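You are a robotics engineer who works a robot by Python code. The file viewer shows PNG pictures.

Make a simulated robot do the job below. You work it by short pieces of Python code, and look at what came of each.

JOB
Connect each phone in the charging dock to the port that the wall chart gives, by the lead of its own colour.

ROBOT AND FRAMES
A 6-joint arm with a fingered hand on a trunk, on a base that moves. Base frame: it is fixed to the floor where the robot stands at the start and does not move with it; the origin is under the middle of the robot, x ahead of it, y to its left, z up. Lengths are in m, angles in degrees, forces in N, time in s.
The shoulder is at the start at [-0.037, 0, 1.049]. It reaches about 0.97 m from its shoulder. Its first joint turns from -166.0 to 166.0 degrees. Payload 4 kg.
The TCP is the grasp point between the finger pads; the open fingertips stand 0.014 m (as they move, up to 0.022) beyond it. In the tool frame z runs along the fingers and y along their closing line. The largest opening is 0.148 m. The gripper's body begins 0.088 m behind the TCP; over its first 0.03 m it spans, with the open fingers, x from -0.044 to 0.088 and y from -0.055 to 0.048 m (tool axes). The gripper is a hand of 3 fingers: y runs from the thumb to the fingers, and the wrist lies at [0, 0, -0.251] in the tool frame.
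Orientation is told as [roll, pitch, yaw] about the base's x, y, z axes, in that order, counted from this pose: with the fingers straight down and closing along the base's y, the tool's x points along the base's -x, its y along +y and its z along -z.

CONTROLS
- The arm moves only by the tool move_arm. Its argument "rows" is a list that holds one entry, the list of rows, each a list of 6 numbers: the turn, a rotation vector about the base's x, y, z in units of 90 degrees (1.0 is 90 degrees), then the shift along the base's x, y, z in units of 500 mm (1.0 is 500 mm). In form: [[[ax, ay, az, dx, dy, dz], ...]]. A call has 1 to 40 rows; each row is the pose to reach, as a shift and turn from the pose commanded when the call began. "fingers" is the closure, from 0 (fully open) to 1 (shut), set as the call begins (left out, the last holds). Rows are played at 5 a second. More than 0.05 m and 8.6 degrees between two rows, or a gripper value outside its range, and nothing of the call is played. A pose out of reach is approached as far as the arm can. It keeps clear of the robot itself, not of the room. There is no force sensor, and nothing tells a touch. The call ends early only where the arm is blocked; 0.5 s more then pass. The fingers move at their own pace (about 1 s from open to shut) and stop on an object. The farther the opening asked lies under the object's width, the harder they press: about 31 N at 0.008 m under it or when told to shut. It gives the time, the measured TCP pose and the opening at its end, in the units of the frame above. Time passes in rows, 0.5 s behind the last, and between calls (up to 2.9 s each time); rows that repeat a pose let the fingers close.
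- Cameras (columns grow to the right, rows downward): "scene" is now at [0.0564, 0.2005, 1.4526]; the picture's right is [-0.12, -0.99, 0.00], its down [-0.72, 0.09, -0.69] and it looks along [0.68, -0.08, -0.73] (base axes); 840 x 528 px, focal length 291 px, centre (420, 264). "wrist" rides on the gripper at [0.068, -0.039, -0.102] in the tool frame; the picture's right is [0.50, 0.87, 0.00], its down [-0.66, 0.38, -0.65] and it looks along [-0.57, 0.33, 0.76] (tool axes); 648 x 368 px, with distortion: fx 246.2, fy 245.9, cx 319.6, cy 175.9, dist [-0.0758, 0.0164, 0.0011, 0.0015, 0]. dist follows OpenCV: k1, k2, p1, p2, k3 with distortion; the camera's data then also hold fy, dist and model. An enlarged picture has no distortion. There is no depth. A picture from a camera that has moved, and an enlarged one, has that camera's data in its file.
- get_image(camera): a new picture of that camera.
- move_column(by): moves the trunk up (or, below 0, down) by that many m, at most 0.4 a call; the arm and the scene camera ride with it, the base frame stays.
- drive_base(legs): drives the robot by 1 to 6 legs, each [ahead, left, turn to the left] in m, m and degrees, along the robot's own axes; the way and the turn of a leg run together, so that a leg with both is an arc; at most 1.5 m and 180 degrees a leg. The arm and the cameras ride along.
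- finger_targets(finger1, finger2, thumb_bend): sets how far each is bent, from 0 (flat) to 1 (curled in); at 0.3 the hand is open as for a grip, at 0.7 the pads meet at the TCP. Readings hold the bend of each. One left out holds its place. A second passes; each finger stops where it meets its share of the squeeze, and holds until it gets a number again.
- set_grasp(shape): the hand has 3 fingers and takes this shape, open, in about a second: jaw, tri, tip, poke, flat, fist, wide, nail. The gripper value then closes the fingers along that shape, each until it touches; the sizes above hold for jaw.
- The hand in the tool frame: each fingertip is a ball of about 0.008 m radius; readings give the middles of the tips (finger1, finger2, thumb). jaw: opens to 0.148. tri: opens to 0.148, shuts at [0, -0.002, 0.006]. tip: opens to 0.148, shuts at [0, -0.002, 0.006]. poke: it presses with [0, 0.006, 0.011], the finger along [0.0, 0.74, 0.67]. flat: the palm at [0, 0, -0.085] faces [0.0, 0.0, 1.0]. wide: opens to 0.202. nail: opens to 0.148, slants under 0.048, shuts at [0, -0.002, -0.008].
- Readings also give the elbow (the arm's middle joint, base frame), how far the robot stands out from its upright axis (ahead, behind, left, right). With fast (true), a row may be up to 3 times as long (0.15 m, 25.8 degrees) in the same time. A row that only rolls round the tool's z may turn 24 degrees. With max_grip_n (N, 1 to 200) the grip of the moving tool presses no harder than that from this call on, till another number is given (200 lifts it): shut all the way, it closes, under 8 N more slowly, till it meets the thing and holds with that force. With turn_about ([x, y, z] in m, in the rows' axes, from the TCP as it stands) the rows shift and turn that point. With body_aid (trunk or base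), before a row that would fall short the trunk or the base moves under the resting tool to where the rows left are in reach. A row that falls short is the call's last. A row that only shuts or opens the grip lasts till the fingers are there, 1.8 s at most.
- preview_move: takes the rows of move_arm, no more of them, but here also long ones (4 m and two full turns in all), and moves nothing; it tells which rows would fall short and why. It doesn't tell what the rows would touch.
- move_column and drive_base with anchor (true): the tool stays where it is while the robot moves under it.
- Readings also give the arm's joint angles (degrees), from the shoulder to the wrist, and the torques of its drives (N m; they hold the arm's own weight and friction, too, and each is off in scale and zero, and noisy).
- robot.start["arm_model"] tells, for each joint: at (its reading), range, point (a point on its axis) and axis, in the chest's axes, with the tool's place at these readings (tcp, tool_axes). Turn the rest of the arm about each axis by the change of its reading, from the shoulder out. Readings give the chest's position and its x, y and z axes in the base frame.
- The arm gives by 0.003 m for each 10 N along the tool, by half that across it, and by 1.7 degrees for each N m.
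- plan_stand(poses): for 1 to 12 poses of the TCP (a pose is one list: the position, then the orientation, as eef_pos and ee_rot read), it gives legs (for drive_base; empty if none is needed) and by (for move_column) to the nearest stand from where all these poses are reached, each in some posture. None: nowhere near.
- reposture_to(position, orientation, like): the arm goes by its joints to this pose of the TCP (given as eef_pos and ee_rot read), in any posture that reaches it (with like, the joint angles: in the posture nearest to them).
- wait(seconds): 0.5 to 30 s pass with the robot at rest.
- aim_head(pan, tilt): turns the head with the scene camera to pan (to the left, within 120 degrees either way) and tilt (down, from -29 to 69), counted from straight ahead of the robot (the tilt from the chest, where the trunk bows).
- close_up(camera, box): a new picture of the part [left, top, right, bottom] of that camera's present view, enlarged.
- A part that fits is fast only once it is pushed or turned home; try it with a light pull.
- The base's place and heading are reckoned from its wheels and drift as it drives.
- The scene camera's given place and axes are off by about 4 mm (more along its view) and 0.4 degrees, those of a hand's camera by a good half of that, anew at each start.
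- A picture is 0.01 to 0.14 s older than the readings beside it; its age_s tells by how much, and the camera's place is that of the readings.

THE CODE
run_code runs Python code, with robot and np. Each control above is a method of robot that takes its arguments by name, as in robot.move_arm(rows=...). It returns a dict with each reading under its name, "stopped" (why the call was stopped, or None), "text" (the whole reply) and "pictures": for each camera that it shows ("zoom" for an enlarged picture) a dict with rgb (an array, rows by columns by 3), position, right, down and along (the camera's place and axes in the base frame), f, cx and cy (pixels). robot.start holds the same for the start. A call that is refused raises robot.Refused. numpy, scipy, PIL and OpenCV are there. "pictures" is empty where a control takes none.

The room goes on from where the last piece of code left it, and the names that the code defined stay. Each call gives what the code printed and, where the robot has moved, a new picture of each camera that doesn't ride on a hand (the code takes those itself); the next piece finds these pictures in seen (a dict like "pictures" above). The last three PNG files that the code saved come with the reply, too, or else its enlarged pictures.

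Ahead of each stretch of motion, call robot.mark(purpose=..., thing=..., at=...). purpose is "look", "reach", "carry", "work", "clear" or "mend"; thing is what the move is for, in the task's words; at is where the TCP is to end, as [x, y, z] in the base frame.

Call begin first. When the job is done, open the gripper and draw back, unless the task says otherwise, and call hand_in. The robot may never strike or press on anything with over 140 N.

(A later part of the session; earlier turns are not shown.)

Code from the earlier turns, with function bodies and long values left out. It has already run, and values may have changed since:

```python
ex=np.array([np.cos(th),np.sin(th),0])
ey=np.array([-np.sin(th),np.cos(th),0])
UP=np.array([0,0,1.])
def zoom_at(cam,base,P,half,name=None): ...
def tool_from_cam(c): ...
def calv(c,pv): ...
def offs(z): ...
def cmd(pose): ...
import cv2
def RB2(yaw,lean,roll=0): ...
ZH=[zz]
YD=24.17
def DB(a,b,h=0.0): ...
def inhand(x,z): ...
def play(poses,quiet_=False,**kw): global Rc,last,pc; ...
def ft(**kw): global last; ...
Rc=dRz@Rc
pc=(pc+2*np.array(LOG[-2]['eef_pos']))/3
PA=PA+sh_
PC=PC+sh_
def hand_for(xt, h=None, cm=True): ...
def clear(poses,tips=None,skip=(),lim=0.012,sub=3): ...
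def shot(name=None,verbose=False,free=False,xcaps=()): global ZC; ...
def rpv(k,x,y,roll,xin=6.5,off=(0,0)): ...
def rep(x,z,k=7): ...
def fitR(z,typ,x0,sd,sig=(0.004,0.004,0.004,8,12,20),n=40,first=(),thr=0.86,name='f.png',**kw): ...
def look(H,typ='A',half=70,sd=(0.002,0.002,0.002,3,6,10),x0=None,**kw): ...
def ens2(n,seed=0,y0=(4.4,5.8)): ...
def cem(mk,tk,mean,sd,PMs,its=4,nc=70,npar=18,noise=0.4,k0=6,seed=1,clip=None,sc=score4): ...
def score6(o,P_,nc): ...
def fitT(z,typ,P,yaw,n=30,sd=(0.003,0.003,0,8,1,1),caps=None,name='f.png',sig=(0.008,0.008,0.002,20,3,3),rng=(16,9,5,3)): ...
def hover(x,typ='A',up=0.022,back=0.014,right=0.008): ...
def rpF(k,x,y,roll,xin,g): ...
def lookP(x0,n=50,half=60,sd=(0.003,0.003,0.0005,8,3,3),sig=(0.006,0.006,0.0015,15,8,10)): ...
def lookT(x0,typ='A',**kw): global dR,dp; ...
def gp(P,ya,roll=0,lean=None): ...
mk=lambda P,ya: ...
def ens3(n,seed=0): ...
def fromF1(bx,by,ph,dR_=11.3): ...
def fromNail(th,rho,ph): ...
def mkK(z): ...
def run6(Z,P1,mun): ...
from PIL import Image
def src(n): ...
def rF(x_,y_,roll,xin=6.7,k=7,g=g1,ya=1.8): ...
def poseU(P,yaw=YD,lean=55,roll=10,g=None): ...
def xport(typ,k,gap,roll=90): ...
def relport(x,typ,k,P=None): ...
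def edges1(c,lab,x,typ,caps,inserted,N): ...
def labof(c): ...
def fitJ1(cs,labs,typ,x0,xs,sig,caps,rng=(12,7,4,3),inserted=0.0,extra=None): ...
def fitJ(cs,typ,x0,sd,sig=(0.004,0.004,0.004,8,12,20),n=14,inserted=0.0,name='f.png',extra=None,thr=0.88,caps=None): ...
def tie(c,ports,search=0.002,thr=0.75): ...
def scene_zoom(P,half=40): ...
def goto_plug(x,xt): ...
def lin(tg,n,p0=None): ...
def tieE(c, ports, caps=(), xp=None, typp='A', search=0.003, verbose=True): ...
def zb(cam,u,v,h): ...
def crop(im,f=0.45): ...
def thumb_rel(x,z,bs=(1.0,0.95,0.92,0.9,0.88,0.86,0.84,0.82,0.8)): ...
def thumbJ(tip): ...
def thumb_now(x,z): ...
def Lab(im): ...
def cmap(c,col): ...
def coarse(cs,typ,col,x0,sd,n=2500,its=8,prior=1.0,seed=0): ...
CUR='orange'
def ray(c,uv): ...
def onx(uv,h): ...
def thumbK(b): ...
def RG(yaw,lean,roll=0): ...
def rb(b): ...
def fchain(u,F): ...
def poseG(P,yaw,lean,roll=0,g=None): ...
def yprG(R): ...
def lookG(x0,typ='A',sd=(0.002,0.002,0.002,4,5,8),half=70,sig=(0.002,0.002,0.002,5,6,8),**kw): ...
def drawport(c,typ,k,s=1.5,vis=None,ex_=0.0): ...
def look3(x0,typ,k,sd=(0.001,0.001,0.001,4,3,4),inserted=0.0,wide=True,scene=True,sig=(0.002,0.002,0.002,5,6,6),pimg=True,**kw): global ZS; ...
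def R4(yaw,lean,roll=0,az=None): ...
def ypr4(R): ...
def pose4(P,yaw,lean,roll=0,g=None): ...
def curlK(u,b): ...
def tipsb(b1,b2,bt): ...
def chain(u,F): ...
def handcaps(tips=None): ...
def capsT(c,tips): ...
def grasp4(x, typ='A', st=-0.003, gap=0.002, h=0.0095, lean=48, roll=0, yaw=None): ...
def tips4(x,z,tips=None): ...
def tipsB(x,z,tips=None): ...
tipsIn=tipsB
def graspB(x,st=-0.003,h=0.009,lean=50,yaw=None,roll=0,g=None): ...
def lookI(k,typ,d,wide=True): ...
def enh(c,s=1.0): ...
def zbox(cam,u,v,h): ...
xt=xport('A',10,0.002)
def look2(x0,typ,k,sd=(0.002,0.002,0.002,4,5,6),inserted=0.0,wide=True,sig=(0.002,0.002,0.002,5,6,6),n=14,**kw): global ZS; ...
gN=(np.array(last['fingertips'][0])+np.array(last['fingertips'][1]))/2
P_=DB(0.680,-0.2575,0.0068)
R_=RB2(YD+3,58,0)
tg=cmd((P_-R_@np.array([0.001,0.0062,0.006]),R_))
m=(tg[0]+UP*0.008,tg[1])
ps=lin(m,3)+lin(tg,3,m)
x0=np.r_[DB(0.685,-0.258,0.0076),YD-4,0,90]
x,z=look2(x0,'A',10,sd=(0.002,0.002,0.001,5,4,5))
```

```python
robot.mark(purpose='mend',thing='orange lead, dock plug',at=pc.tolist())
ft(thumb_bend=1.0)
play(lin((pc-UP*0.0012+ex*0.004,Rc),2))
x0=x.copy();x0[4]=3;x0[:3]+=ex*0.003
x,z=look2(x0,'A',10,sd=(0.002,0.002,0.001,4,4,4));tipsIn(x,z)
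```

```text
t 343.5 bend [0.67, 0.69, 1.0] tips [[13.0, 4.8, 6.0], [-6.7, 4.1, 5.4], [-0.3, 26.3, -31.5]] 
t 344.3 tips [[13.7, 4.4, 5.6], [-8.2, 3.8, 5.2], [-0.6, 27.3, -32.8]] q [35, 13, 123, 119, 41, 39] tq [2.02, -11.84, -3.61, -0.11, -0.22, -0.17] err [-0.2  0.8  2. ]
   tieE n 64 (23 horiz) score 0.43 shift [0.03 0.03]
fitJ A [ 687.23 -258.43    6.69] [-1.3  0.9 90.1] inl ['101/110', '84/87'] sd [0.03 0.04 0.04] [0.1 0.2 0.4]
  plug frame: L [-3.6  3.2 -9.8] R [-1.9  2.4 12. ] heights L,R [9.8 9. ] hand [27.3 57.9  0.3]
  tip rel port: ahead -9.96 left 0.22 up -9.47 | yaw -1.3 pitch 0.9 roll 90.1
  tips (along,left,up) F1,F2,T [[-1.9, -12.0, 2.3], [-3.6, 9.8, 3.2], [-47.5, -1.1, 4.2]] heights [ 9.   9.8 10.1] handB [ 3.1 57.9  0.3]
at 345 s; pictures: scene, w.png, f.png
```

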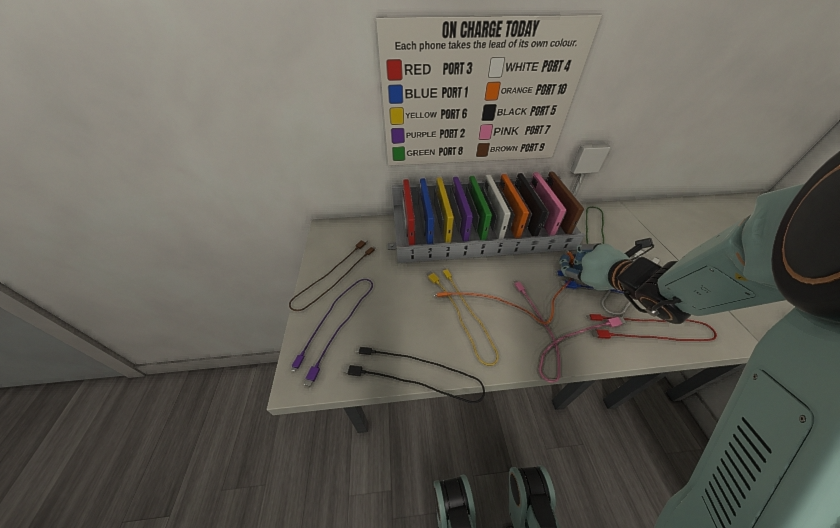

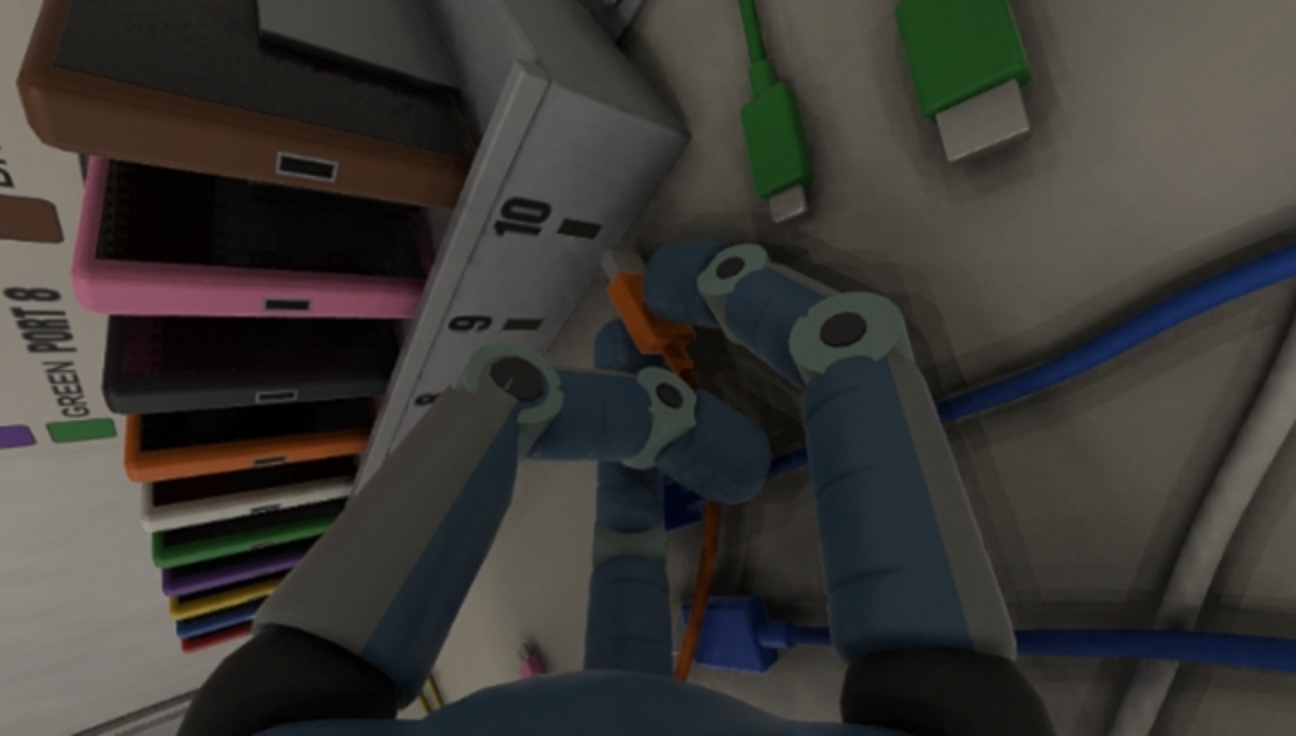

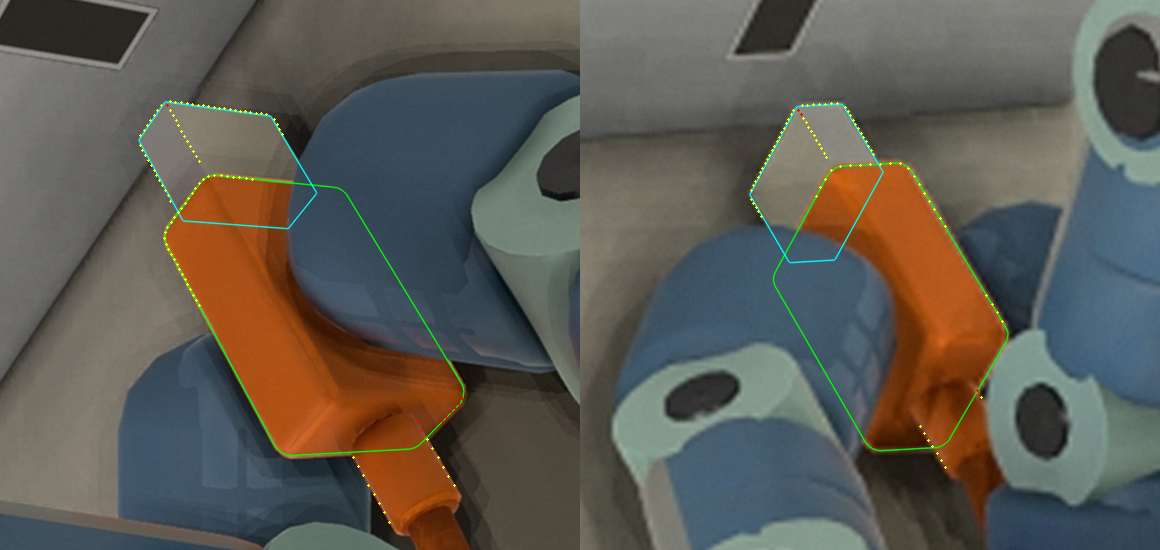

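```python
robot.mark(purpose='reach',thing='orange lead, dock plug',at=pc.tolist())
ft(finger1=0.695,finger2=0.69)
x,z=look2(x,'A',10,sd=(0.001,0.001,0.001,3,3,3));tipsIn(x,z)
HI=inhand(x,z);xt=xport('A',10,0.004);tg=hand_for(xt);ps=lin((tg[0]-ex*0.003,tg[1]),3)+[tg];clear(ps)
robot.mark(purpose='carry',thing='orange lead, dock plug to port 10',at=tg[0].tolist())
play(ps)
x,z=look2(xt,'A',10,sd=(0.0015,0.0015,0.0015,4,5,5));tipsIn(x,z)
```

```text
t 346.5 bend [0.68, 0.69, 1.0] tips [[9.7, 4.7, 6.7], [-8.8, 5.1, 6.1], [-0.1, 28.1, -40.3]] 
   tieE n 64 (21 horiz) score 0.44 shift [0.05 0.  ]
fitJ A [ 688.36 -255.92    6.51] [ 1.7  0.  90.3] inl ['101/107', '96/102'] sd [0.03 0.03 0.04] [0.1 0.1 0.4]
  plug frame: L [-4.3  1.8 -8.2] R [-3.1  1.9 10.3] heights L,R [8.3 8.4] hand [27.2 58.2  0. ]
  tip rel port: ahead -8.84 left 3.79 up -9.99 | yaw 1.7 pitch 0.0 roll 90.3
  tips (along,left,up) F1,F2,T [[-3.1, -10.3, 1.9], [-4.3, 8.2, 1.8], [-55.6, -1.8, 6.8]] heights [ 8.4  8.3 13.3] handB [ 3.1 58.2  0. ]
clearance {'table': (np.float64(-0.6), 'F2m', 0)}
t 347.8 tips [[12.1, 8.2, 8.2], [-8.1, 7.5, 5.8], [0.1, 27.0, -41.7]] q [34, 12, 123, 121, 39, 40] tq [2.34, -15.48, -5.97, 0.51, 0.61, 0.1] err [ 0.4 -0.7 -1.5]
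   tieE n 59 (21 horiz) score 0.41 shift [-0.01  0.03]
fitJ A [ 691.7  -260.89   13.75] [ 4.  -0.7 96.5] inl ['95/112', '81/106'] sd [0.03 0.04 0.04] [0.1 0.2 0.3]
  plug frame: L [-4.   1.7 -9.3] R [-3.3  2.3 11. ] heights L,R [16.6 14.8] hand [25.4 58.1 -0.2]
  tip rel port: ahead -5.53 left -0.36 up -3.01 | yaw 4.0 pitch -0.7 roll 96.5
  tips (along,left,up) F1,F2,T [[-3.3, -11.2, 1.0], [-4.0, 9.1, 2.8], [-55.1, 3.3, 10.7]] heights [14.8 16.6 25.1] handB [ 1.3 58.1 -0.2]
at 348 s; pictures: scene, w.png, f.png
```

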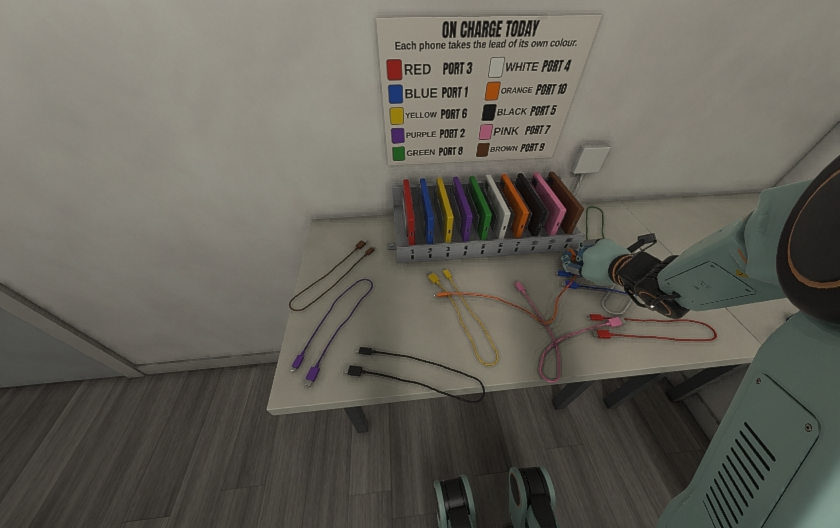

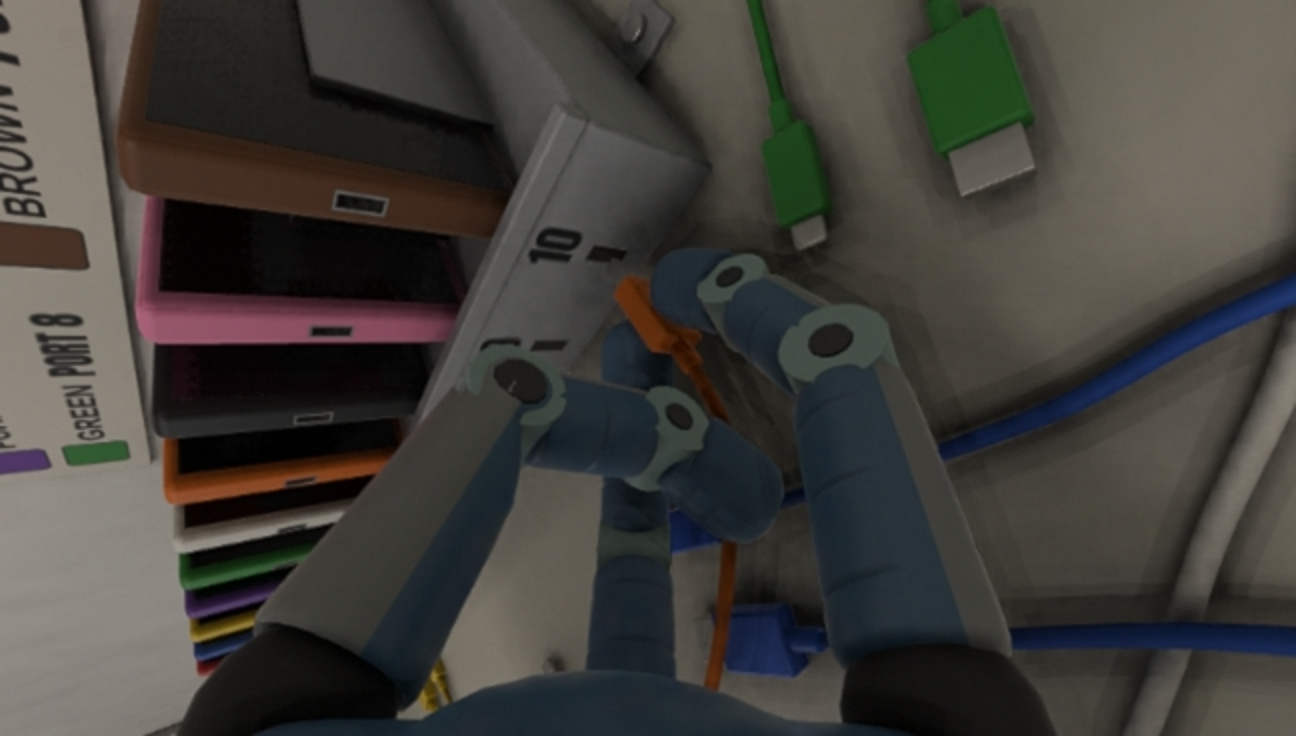

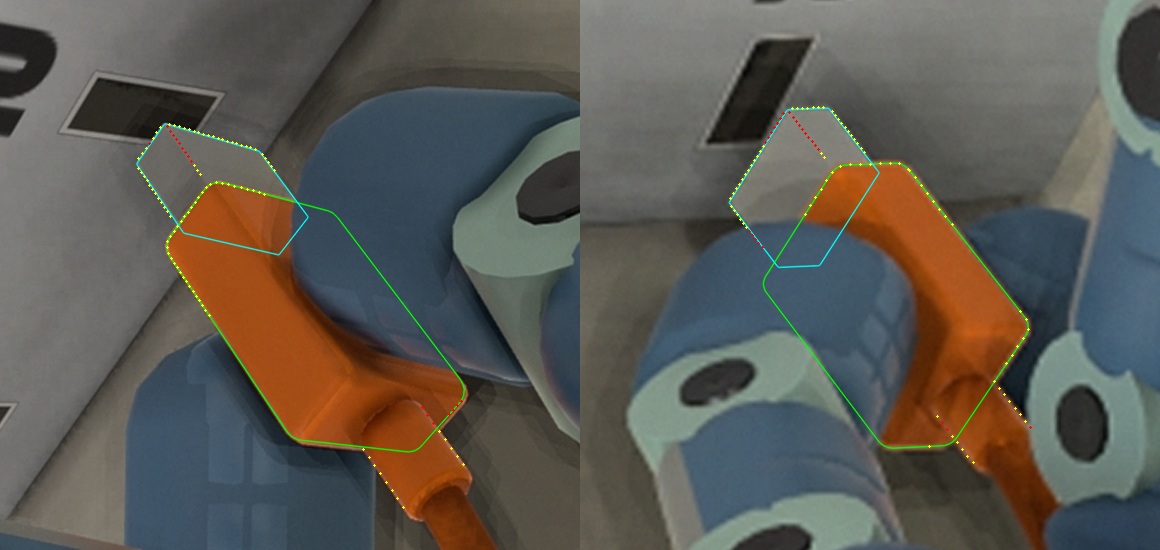

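```python
xt=xport('A',10,0.0012);tg=goto_plug(x,xt);ps=lin(tg,3);clear(ps)
robot.mark(purpose='carry',thing='orange lead, dock plug to port 10',at=tg[0].tolist())
play(ps)
x,z=look2(xt,'A',10,sd=(0.001,0.001,0.001,3,3,3));tipsIn(x,z)
```

```text
clearance {'table': (np.float64(8.0), 'F1m', 0)}
t 348.7 tips [[12.1, 8.2, 8.2], [-8.1, 7.5, 5.8], [0.1, 27.0, -41.7]] q [30, 10, 126, 138, 34, 23] tq [1.86, -16.16, -5.8, 0.49, 0.63, 0.13] err [-0.1  0.  -0.1]
   tieE n 37 (12 horiz) score 0.45 shift [ 0.18 -0.06]
fitJ A [ 696.17 -258.92   16.49] [ 0.1 -0.3 90.2] inl ['94/113', '72/89'] sd [0.04 0.06 0.07] [0.2 0.3 0.4]
  plug frame: L [-3.9  1.6 -9.4] R [-3.2  2.4 11. ] heights L,R [18.2 18.8] hand [21.6 59.  -7. ]
  tip rel port: ahead -1.02 left 0.21 up -0.11 | yaw 0.1 pitch -0.3 roll 90.2
  tips (along,left,up) F1,F2,T [[-3.2, -11.0, 2.3], [-3.9, 9.4, 1.7], [-55.0, 4.5, 10.1]] heights [18.8 18.2 26.9] handB [-2.5 59.  -7. ]
at 349 s; pictures: scene, w.png, f.png
```

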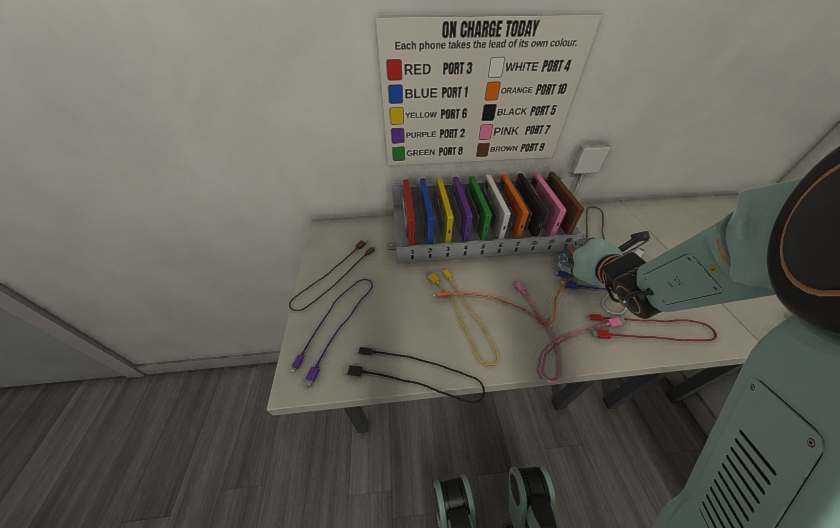

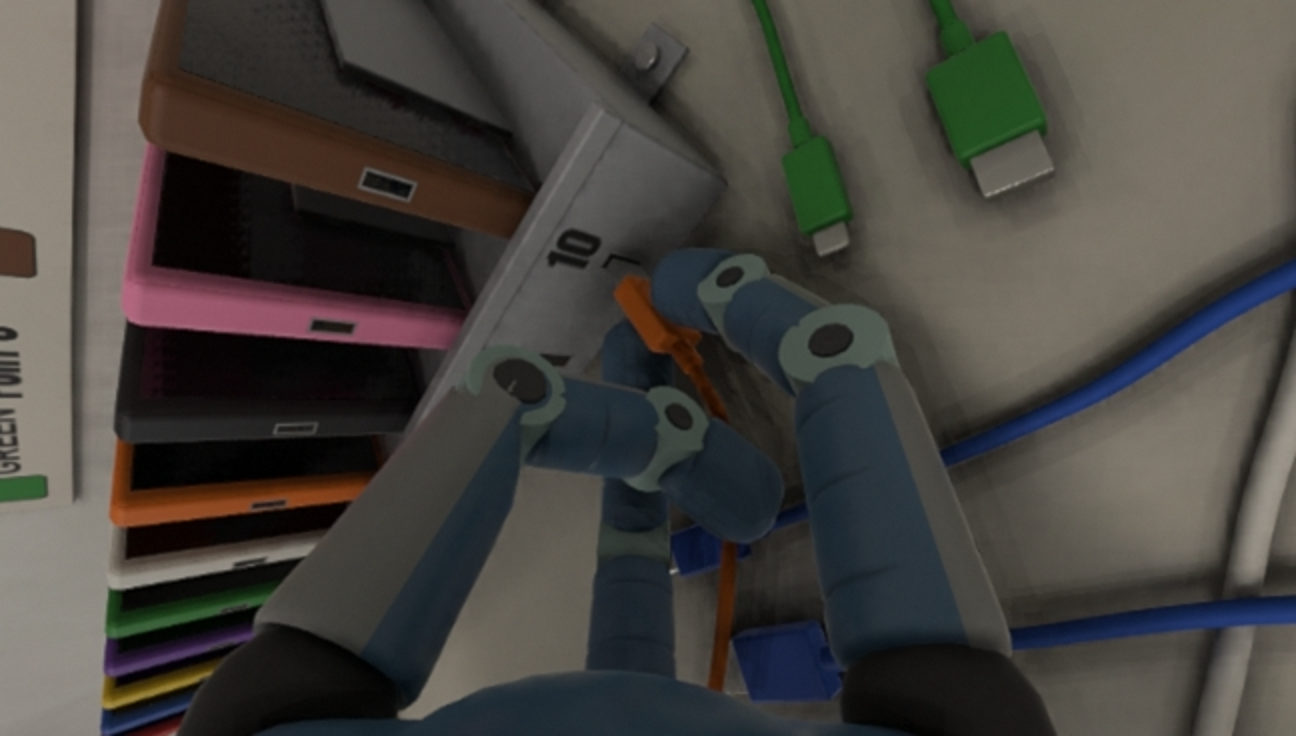

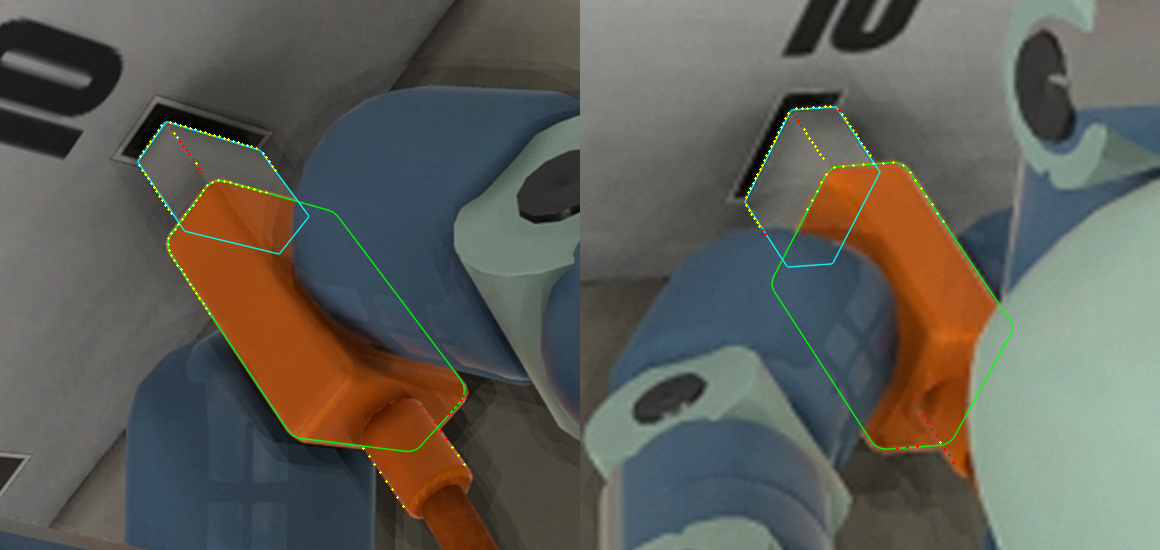

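```python
dp,dR=offs(z);p0=pc.copy()
ps=[(p0+ex*a+UP*b-ey*0.0002,Rc) for a,b in((0.0025,0.0002),(0.0065,0.0007),(0.0108,0.0012),(0.014,0.0016))]
robot.mark(purpose='work',thing='orange lead, dock plug into port 10',at=ps[-1][0].tolist())
play(ps)
x,z=look2(xport('A',10,-0.005),'A',10,sd=(0.003,0.003,0.002,5,8,5),inserted=0.006,sig=(0.003,0.003,0.003,8,8,8));tipsIn(x,z);tp,tR=tool_from_cam(z);print('lag',np.round([(pc-dp-tp)@ex*1e3,(pc-dp-tp)@ey*1e3,(pc-dp-tp)[2]*1e3],2))
Image.fromarray(np.vstack([cv2.resize(np.clip(c['rgb']*1.7,0,255).astype(np.uint8),(1296,744),interpolation=cv2.INTER_CUBIC) for c in(z,ZS)])).save('z.png')
```

```text
t 350.1 tips [[11.0, 9.9, 8.8], [-6.6, 7.8, 6.7], [0.1, 27.0, -41.7]] q [29, 11, 123, 138, 33, 24] tq [2.55, -16.29, -7.89, 0.69, 0.95, 0.15] err [ 0.  -0.2 -1.2]
   tieE n 12 (6 horiz) score 0.35 shift [-0.16  0.2 ]
fitJ A [ 701.02 -259.71   16.04] [ 1.4  2.2 88.6] inl ['49/59', '19/29'] sd [0.12 0.13 0.16] [0.5 0.5 0.9]
  plug frame: L [ 4.6  2.5 -8.6] R [4.  1.3 9.2] heights L,R [18.5 17.7] hand [21.5 59.  -6.9]
  tip rel port: ahead 3.81 left -0.10 up 0.34 | yaw 1.4 pitch 2.2 roll 88.6
  tips (along,left,up) F1,F2,T [[4.0, -9.1, 1.5], [4.6, 8.7, 2.3], [-46.7, 6.7, 13.5]] heights [17.7 18.5 27.7] handB [-2.7 59.  -6.9]
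lag [ 1.53 -0.46  0.78]
at 350 s; pictures: scene, w.png, f.png, z.png
```

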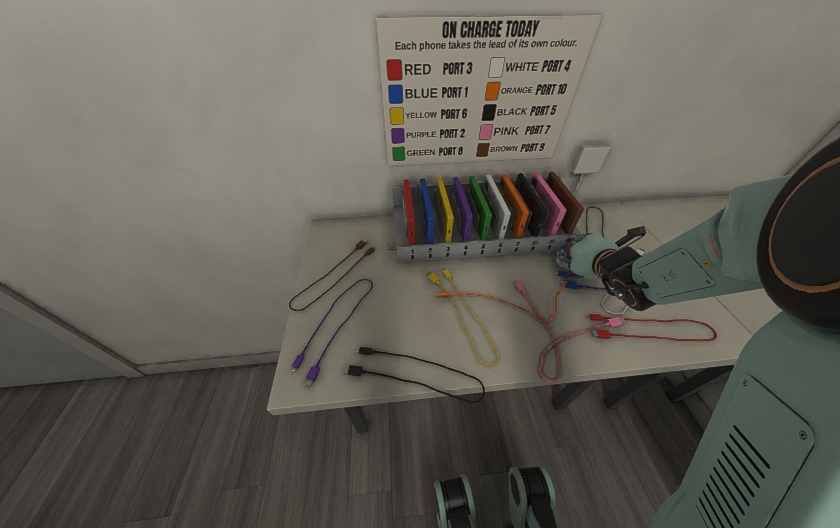

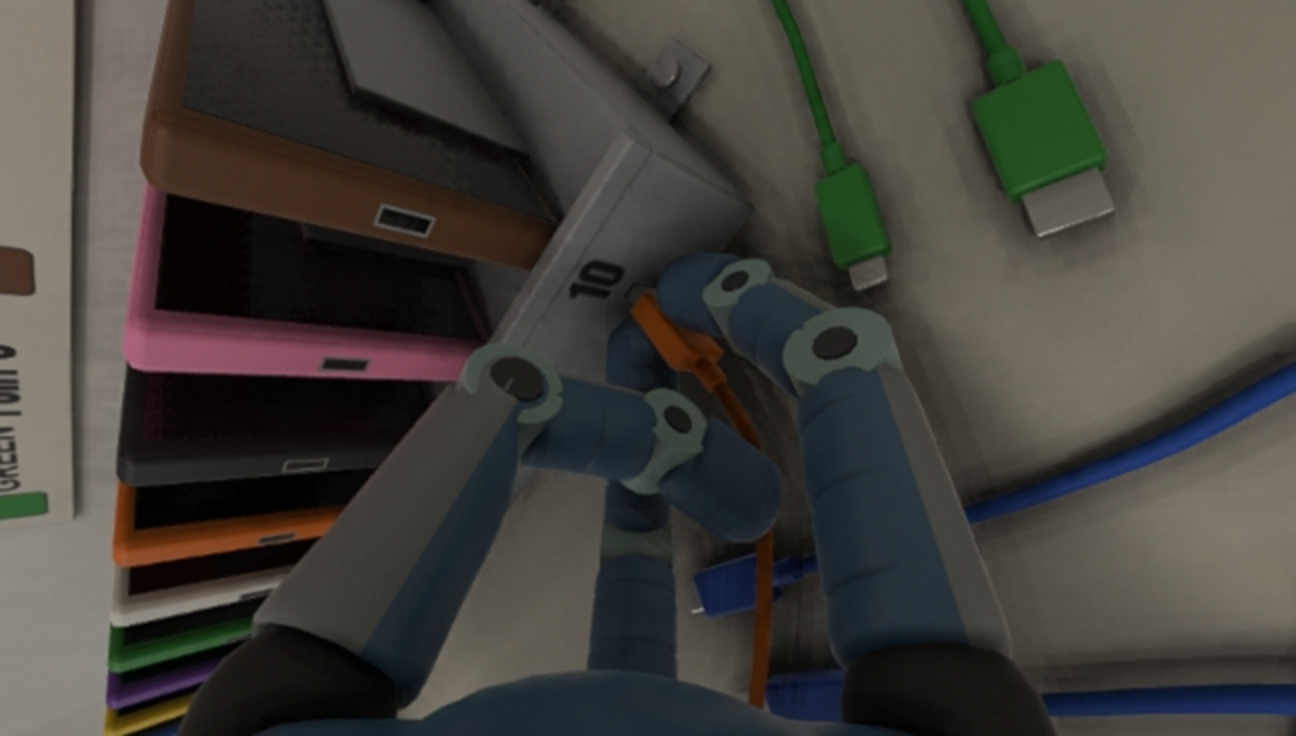

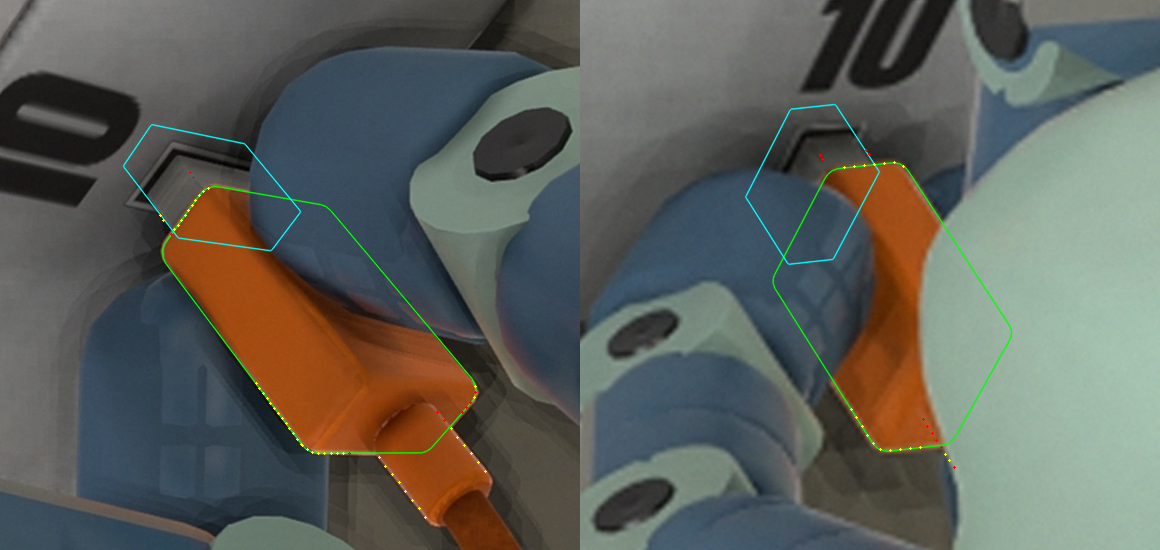

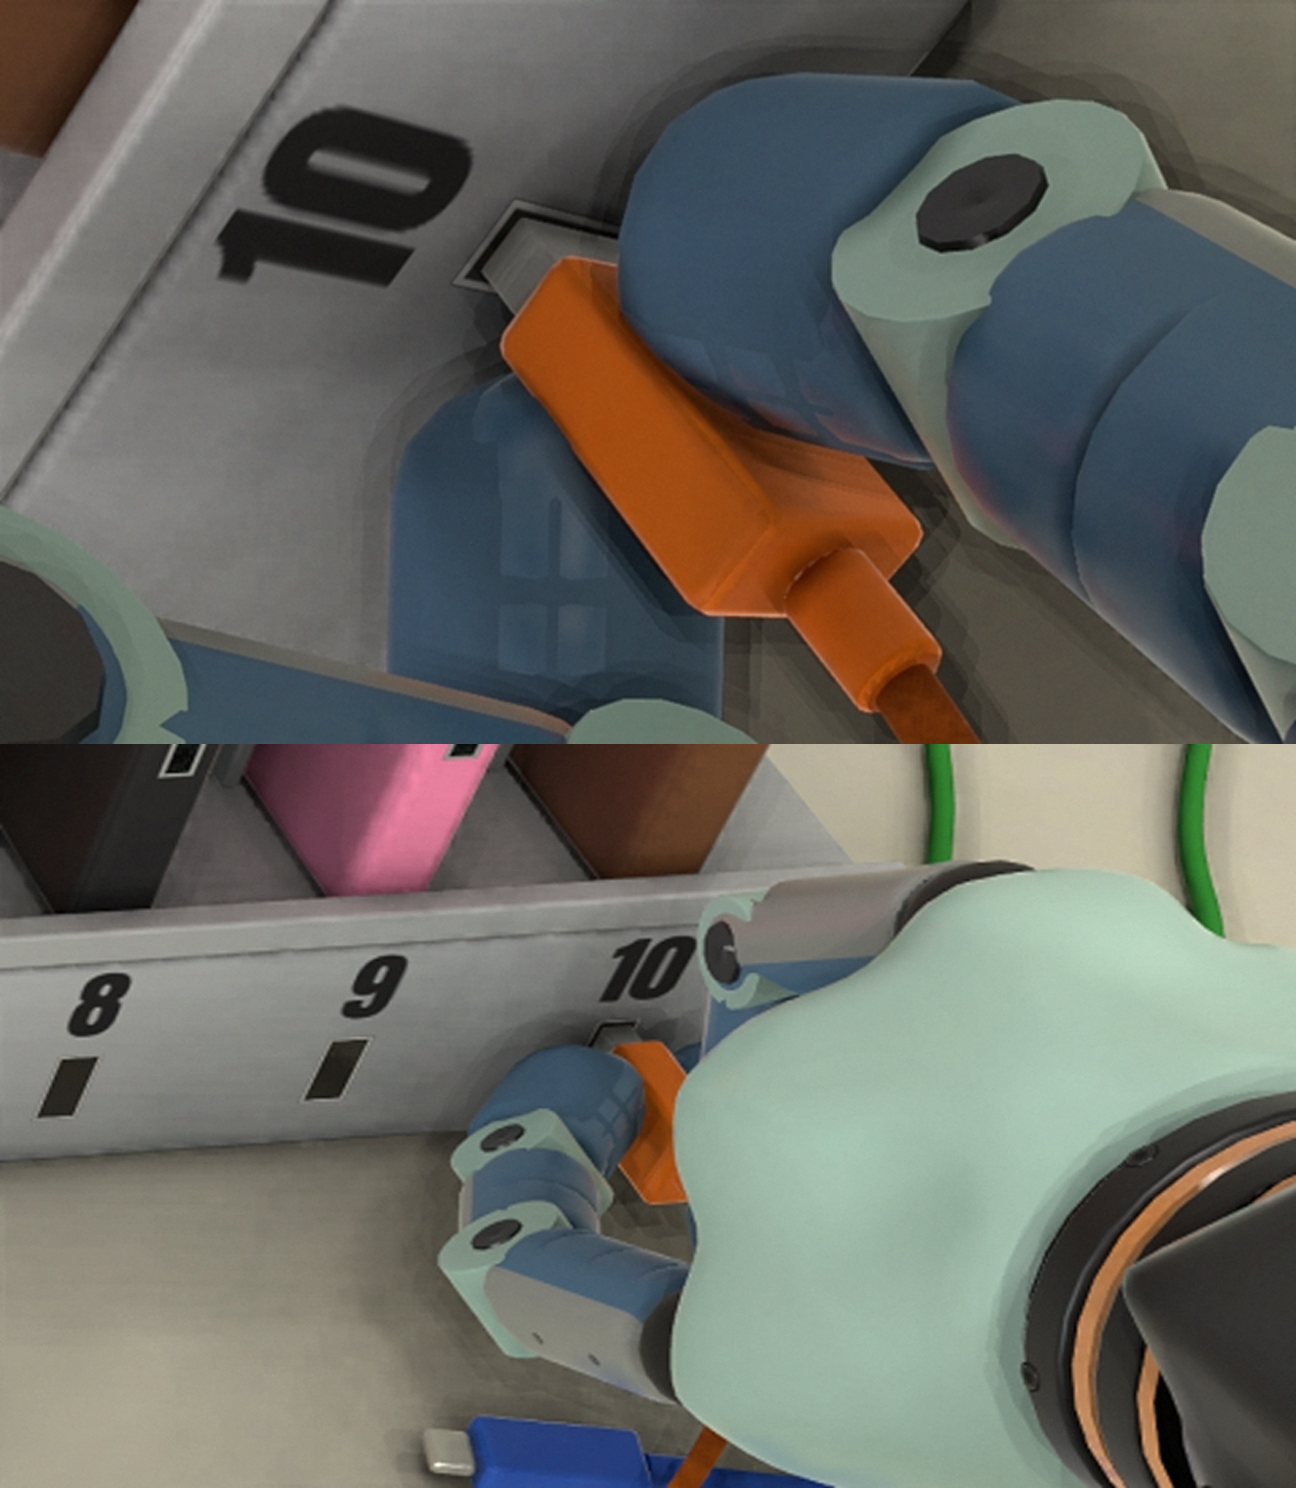

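```python
robot.mark(purpose='work',thing='orange lead, dock plug into port 10',at=pc.tolist())
ft(finger1=0.662,finger2=0.662)
x,z=look2(x,'A',10,sd=(0.0015,0.0015,0.0015,4,5,4),inserted=0.0045,sig=(0.003,0.003,0.003,8,8,8));tipsIn(x,z)
```

```text
t 351.4 bend [0.66, 0.66, 1.0] tips [[14.8, 7.7, 6.1], [-13.3, 10.1, 6.0], [0.5, 28.4, -41.5]] 
   tieE n 11 (6 horiz) score 0.35 shift [-0.08  0.24]
fitJ A [ 701.13 -259.59   15.69] [ 1.7  2.5 88.8] inl ['93/108', '36/48'] sd [0.05 0.05 0.06] [0.2 0.4 0.3]
  plug frame: L [  4.4   0.4 -14.6] R [ 3.9  5.2 13.2] heights L,R [16.  21.4] hand [21.6 59.1 -6.9]
  tip rel port: ahead 3.92 left 0.11 up 0.08 | yaw 1.7 pitch 2.5 roll 88.8
  tips (along,left,up) F1,F2,T [[3.9, -13.1, 5.5], [4.4, 14.6, 0.1], [-46.0, 5.7, 12.6]] heights [21.4 16.  26.3] handB [-2.6 59.1 -6.9]
at 351 s; pictures: scene, w.png, f.png
```

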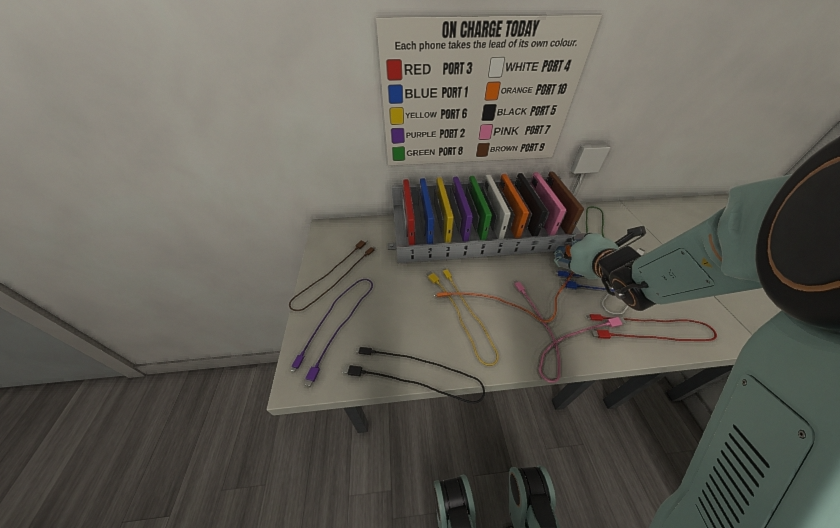

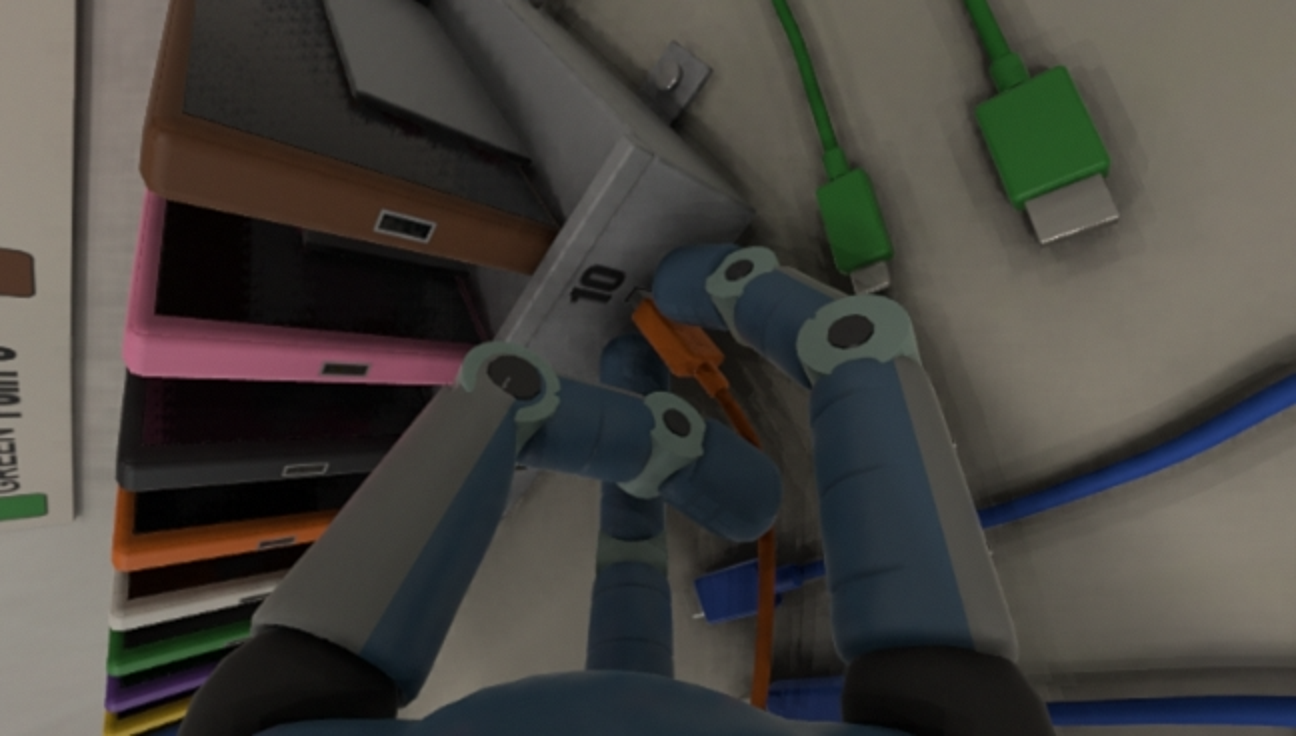

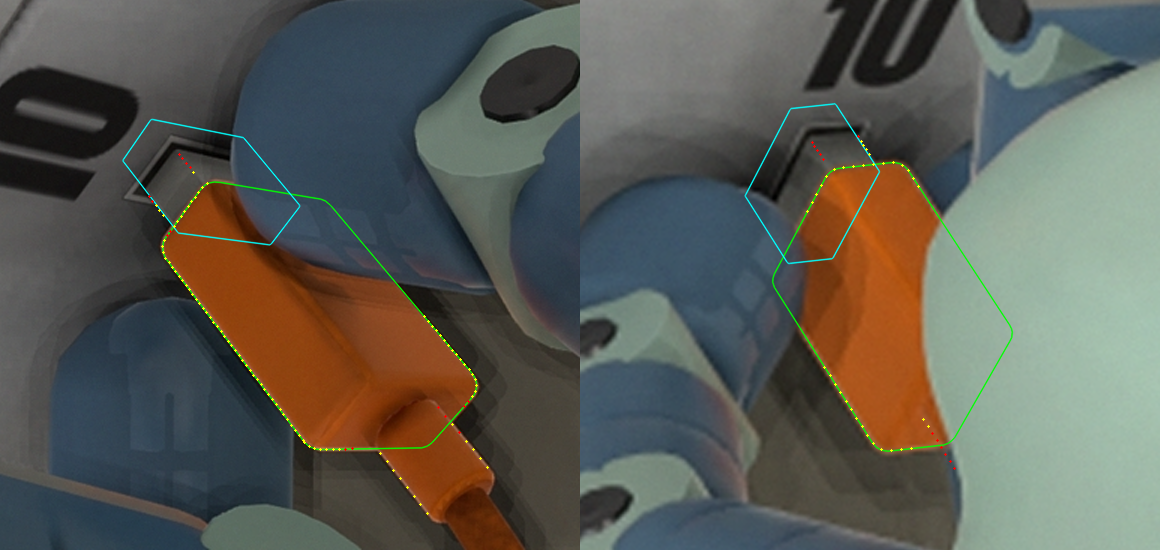

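```python
xi=x.copy();gC=np.array([0,0.0042,0.0058])
def tailpose(typ,k,depth,st=-0.0205,up=0.009,lean=52,lat=0.0):
    c=xport(typ,k,-depth)[:3];R=RB2(YD,lean,0);return cmd((c+ex*st+UP*up+ey*lat-R@gC,R))
tg=tailpose('A',10,0.0039,lat=-0.0006,up=0.0088);m=lin((pc-ex*0.012+UP*0.002,Rc),2);ps=m+lin(tg,3,m[-1]);clear(ps)
robot.mark(purpose='work',thing='orange lead, dock plug into port 10',at=(tg[0]+ex*0.012).tolist())
play(ps)
ft(finger1=0.70,finger2=0.70)
x,z=look2(xi,'A',10,sd=(0.001,0.001,0.001,3,3,3),inserted=0.0045,wide=False);tipsIn(x,z)
```

```text
clearance {'table': (np.float64(7.7), 'F2m', 0), 'dock': (np.float64(7.0), 'F1tip', 0)}
t 352.9 tips [[13.2, 7.9, 6.4], [-12.8, 7.8, 5.9], [0.1, 27.6, -38.7]] q [34, 9, 121, 109, 32, 53] tq [2.31, -14.74, -6.68, 0.49, 0.39, 0.11] err [ 1.  2. -1.]
t 353.8 bend [0.7, 0.7, 1.0] tips [[8.0, 3.8, 6.7], [-7.7, 3.6, 6.0], [-0.3, 28.5, -39.9]] 
   tieE n 54 (18 horiz) score 0.38 shift [-0.14  0.07]
fitJ A [ 701.1  -258.3    15.41] [-2.3  3.  88. ] inl ['88/93', '44/59'] sd [0.04 0.06 0.06] [0.4 0.5 0.3]
  plug frame: L [-19.4  10.7  -5.1] R [-18.4   9.5  10.5] heights L,R [24.9 24.3] hand [24.  52.2  0.1]
  tip rel port: ahead 3.87 left -0.00 up -0.01 | yaw -2.3 pitch 3.0 roll 88.0
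  tips (along,left,up) F1,F2,T [[-18.4, -10.2, 9.9], [-19.4, 5.5, 10.6], [-70.1, -3.9, 21.7]] heights [24.3 24.9 33.4] handB [-0.1 52.2  0.1]
at 354 s; pictures: scene, w.png, f.png
```

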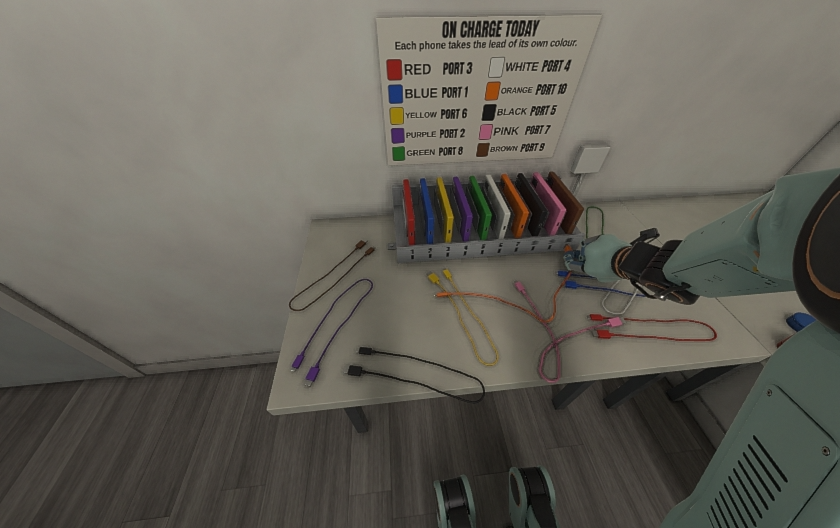

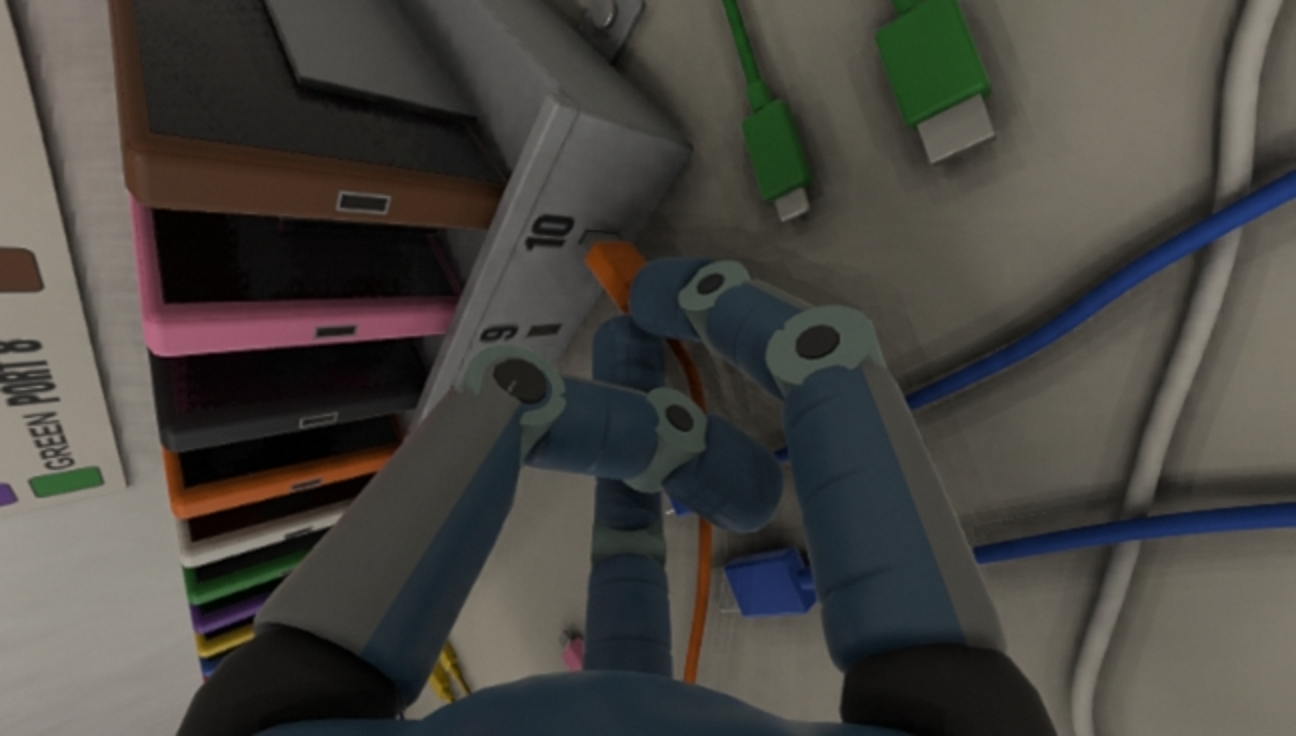

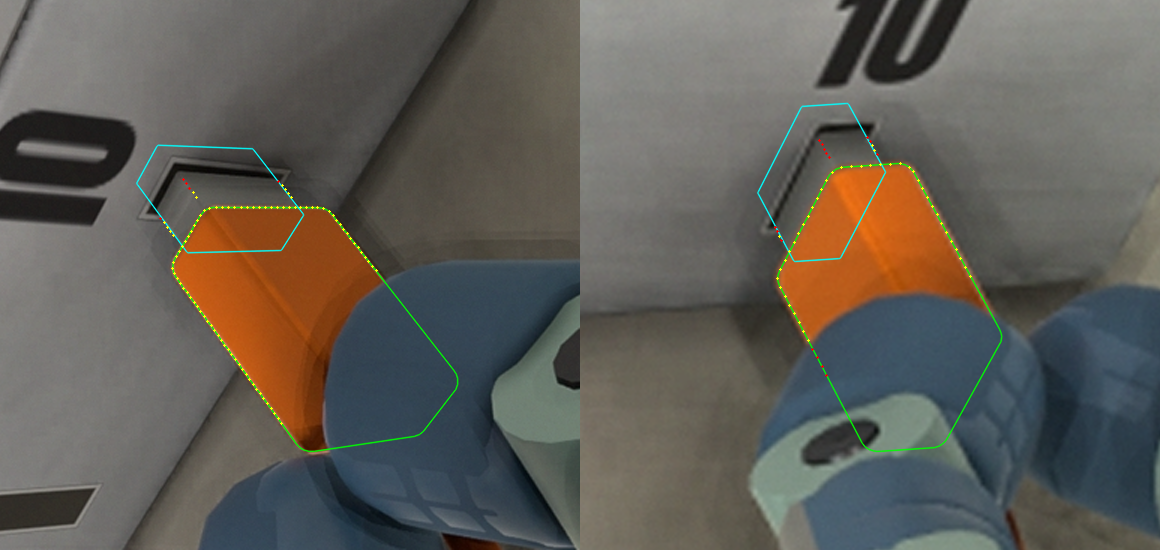

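```python
dp,dR=offs(z);p0=pc.copy()
ps=[(p0+ex*a+UP*b+ey*c,Rc) for a,b,c in((0.0005,-0.0004,0.0012),(0.0035,-0.0005,0.0012),(0.007,-0.0005,0.001),(0.011,-0.0003,0.0008))]
robot.mark(purpose='work',thing='orange lead, dock plug into port 10',at=ps[-1][0].tolist())
play(ps)
x,z=look2(xport('A',10,-0.008),'A',10,sd=(0.002,0.001,0.001,2,2,2),inserted=0.009);tipsIn(x,z);tp,tR=tool_from_cam(z);print('lag',np.round([(pc-dp-tp)@ex*1e3,(pc-dp-tp)@ey*1e3,(pc-dp-tp)[2]*1e3],2))
Image.fromarray(np.vstack([cv2.resize(np.clip(c['rgb']*1.7,0,255).astype(np.uint8),(1296,744),interpolation=cv2.INTER_CUBIC) for c in(z,ZS)])).save('z.png')
```

```text
t 355.0 tips [[7.8, 5.4, 6.5], [-8.8, 4.7, 7.2], [-0.3, 28.5, -39.9]] q [33, 9, 120, 108, 31, 54] tq [-0.06, -15.79, -10.93, 1.5, 1.19, 0.12] err [-4.9 -1.9  1.1]
   tieE n 19 (7 horiz) score 0.35 shift [-0.02  0.01]
fitJ A [ 702.62 -257.59   15.53] [-4.7  2.8 88.8] inl ['73/73', '35/36'] sd [0.04 0.07 0.07] [0.5 0.5 0.4]
  plug frame: L [-16.4  10.1  -6.1] R [-16.1   9.6  10.5] heights L,R [24.7 24.5] hand [24.1 51.9  0.1]
  tip rel port: ahead 5.34 left -0.14 up 0.01 | yaw -4.7 pitch 2.8 roll 88.8
  tips (along,left,up) F1,F2,T [[-16.1, -10.3, 9.8], [-16.4, 6.3, 9.9], [-66.8, -6.3, 22.7]] heights [24.5 24.7 34.9] handB [-0.1 51.9  0.1]
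lag [ 6.38 -0.21 -1.64]
at 355 s; pictures: scene, w.png, f.png, z.png
```

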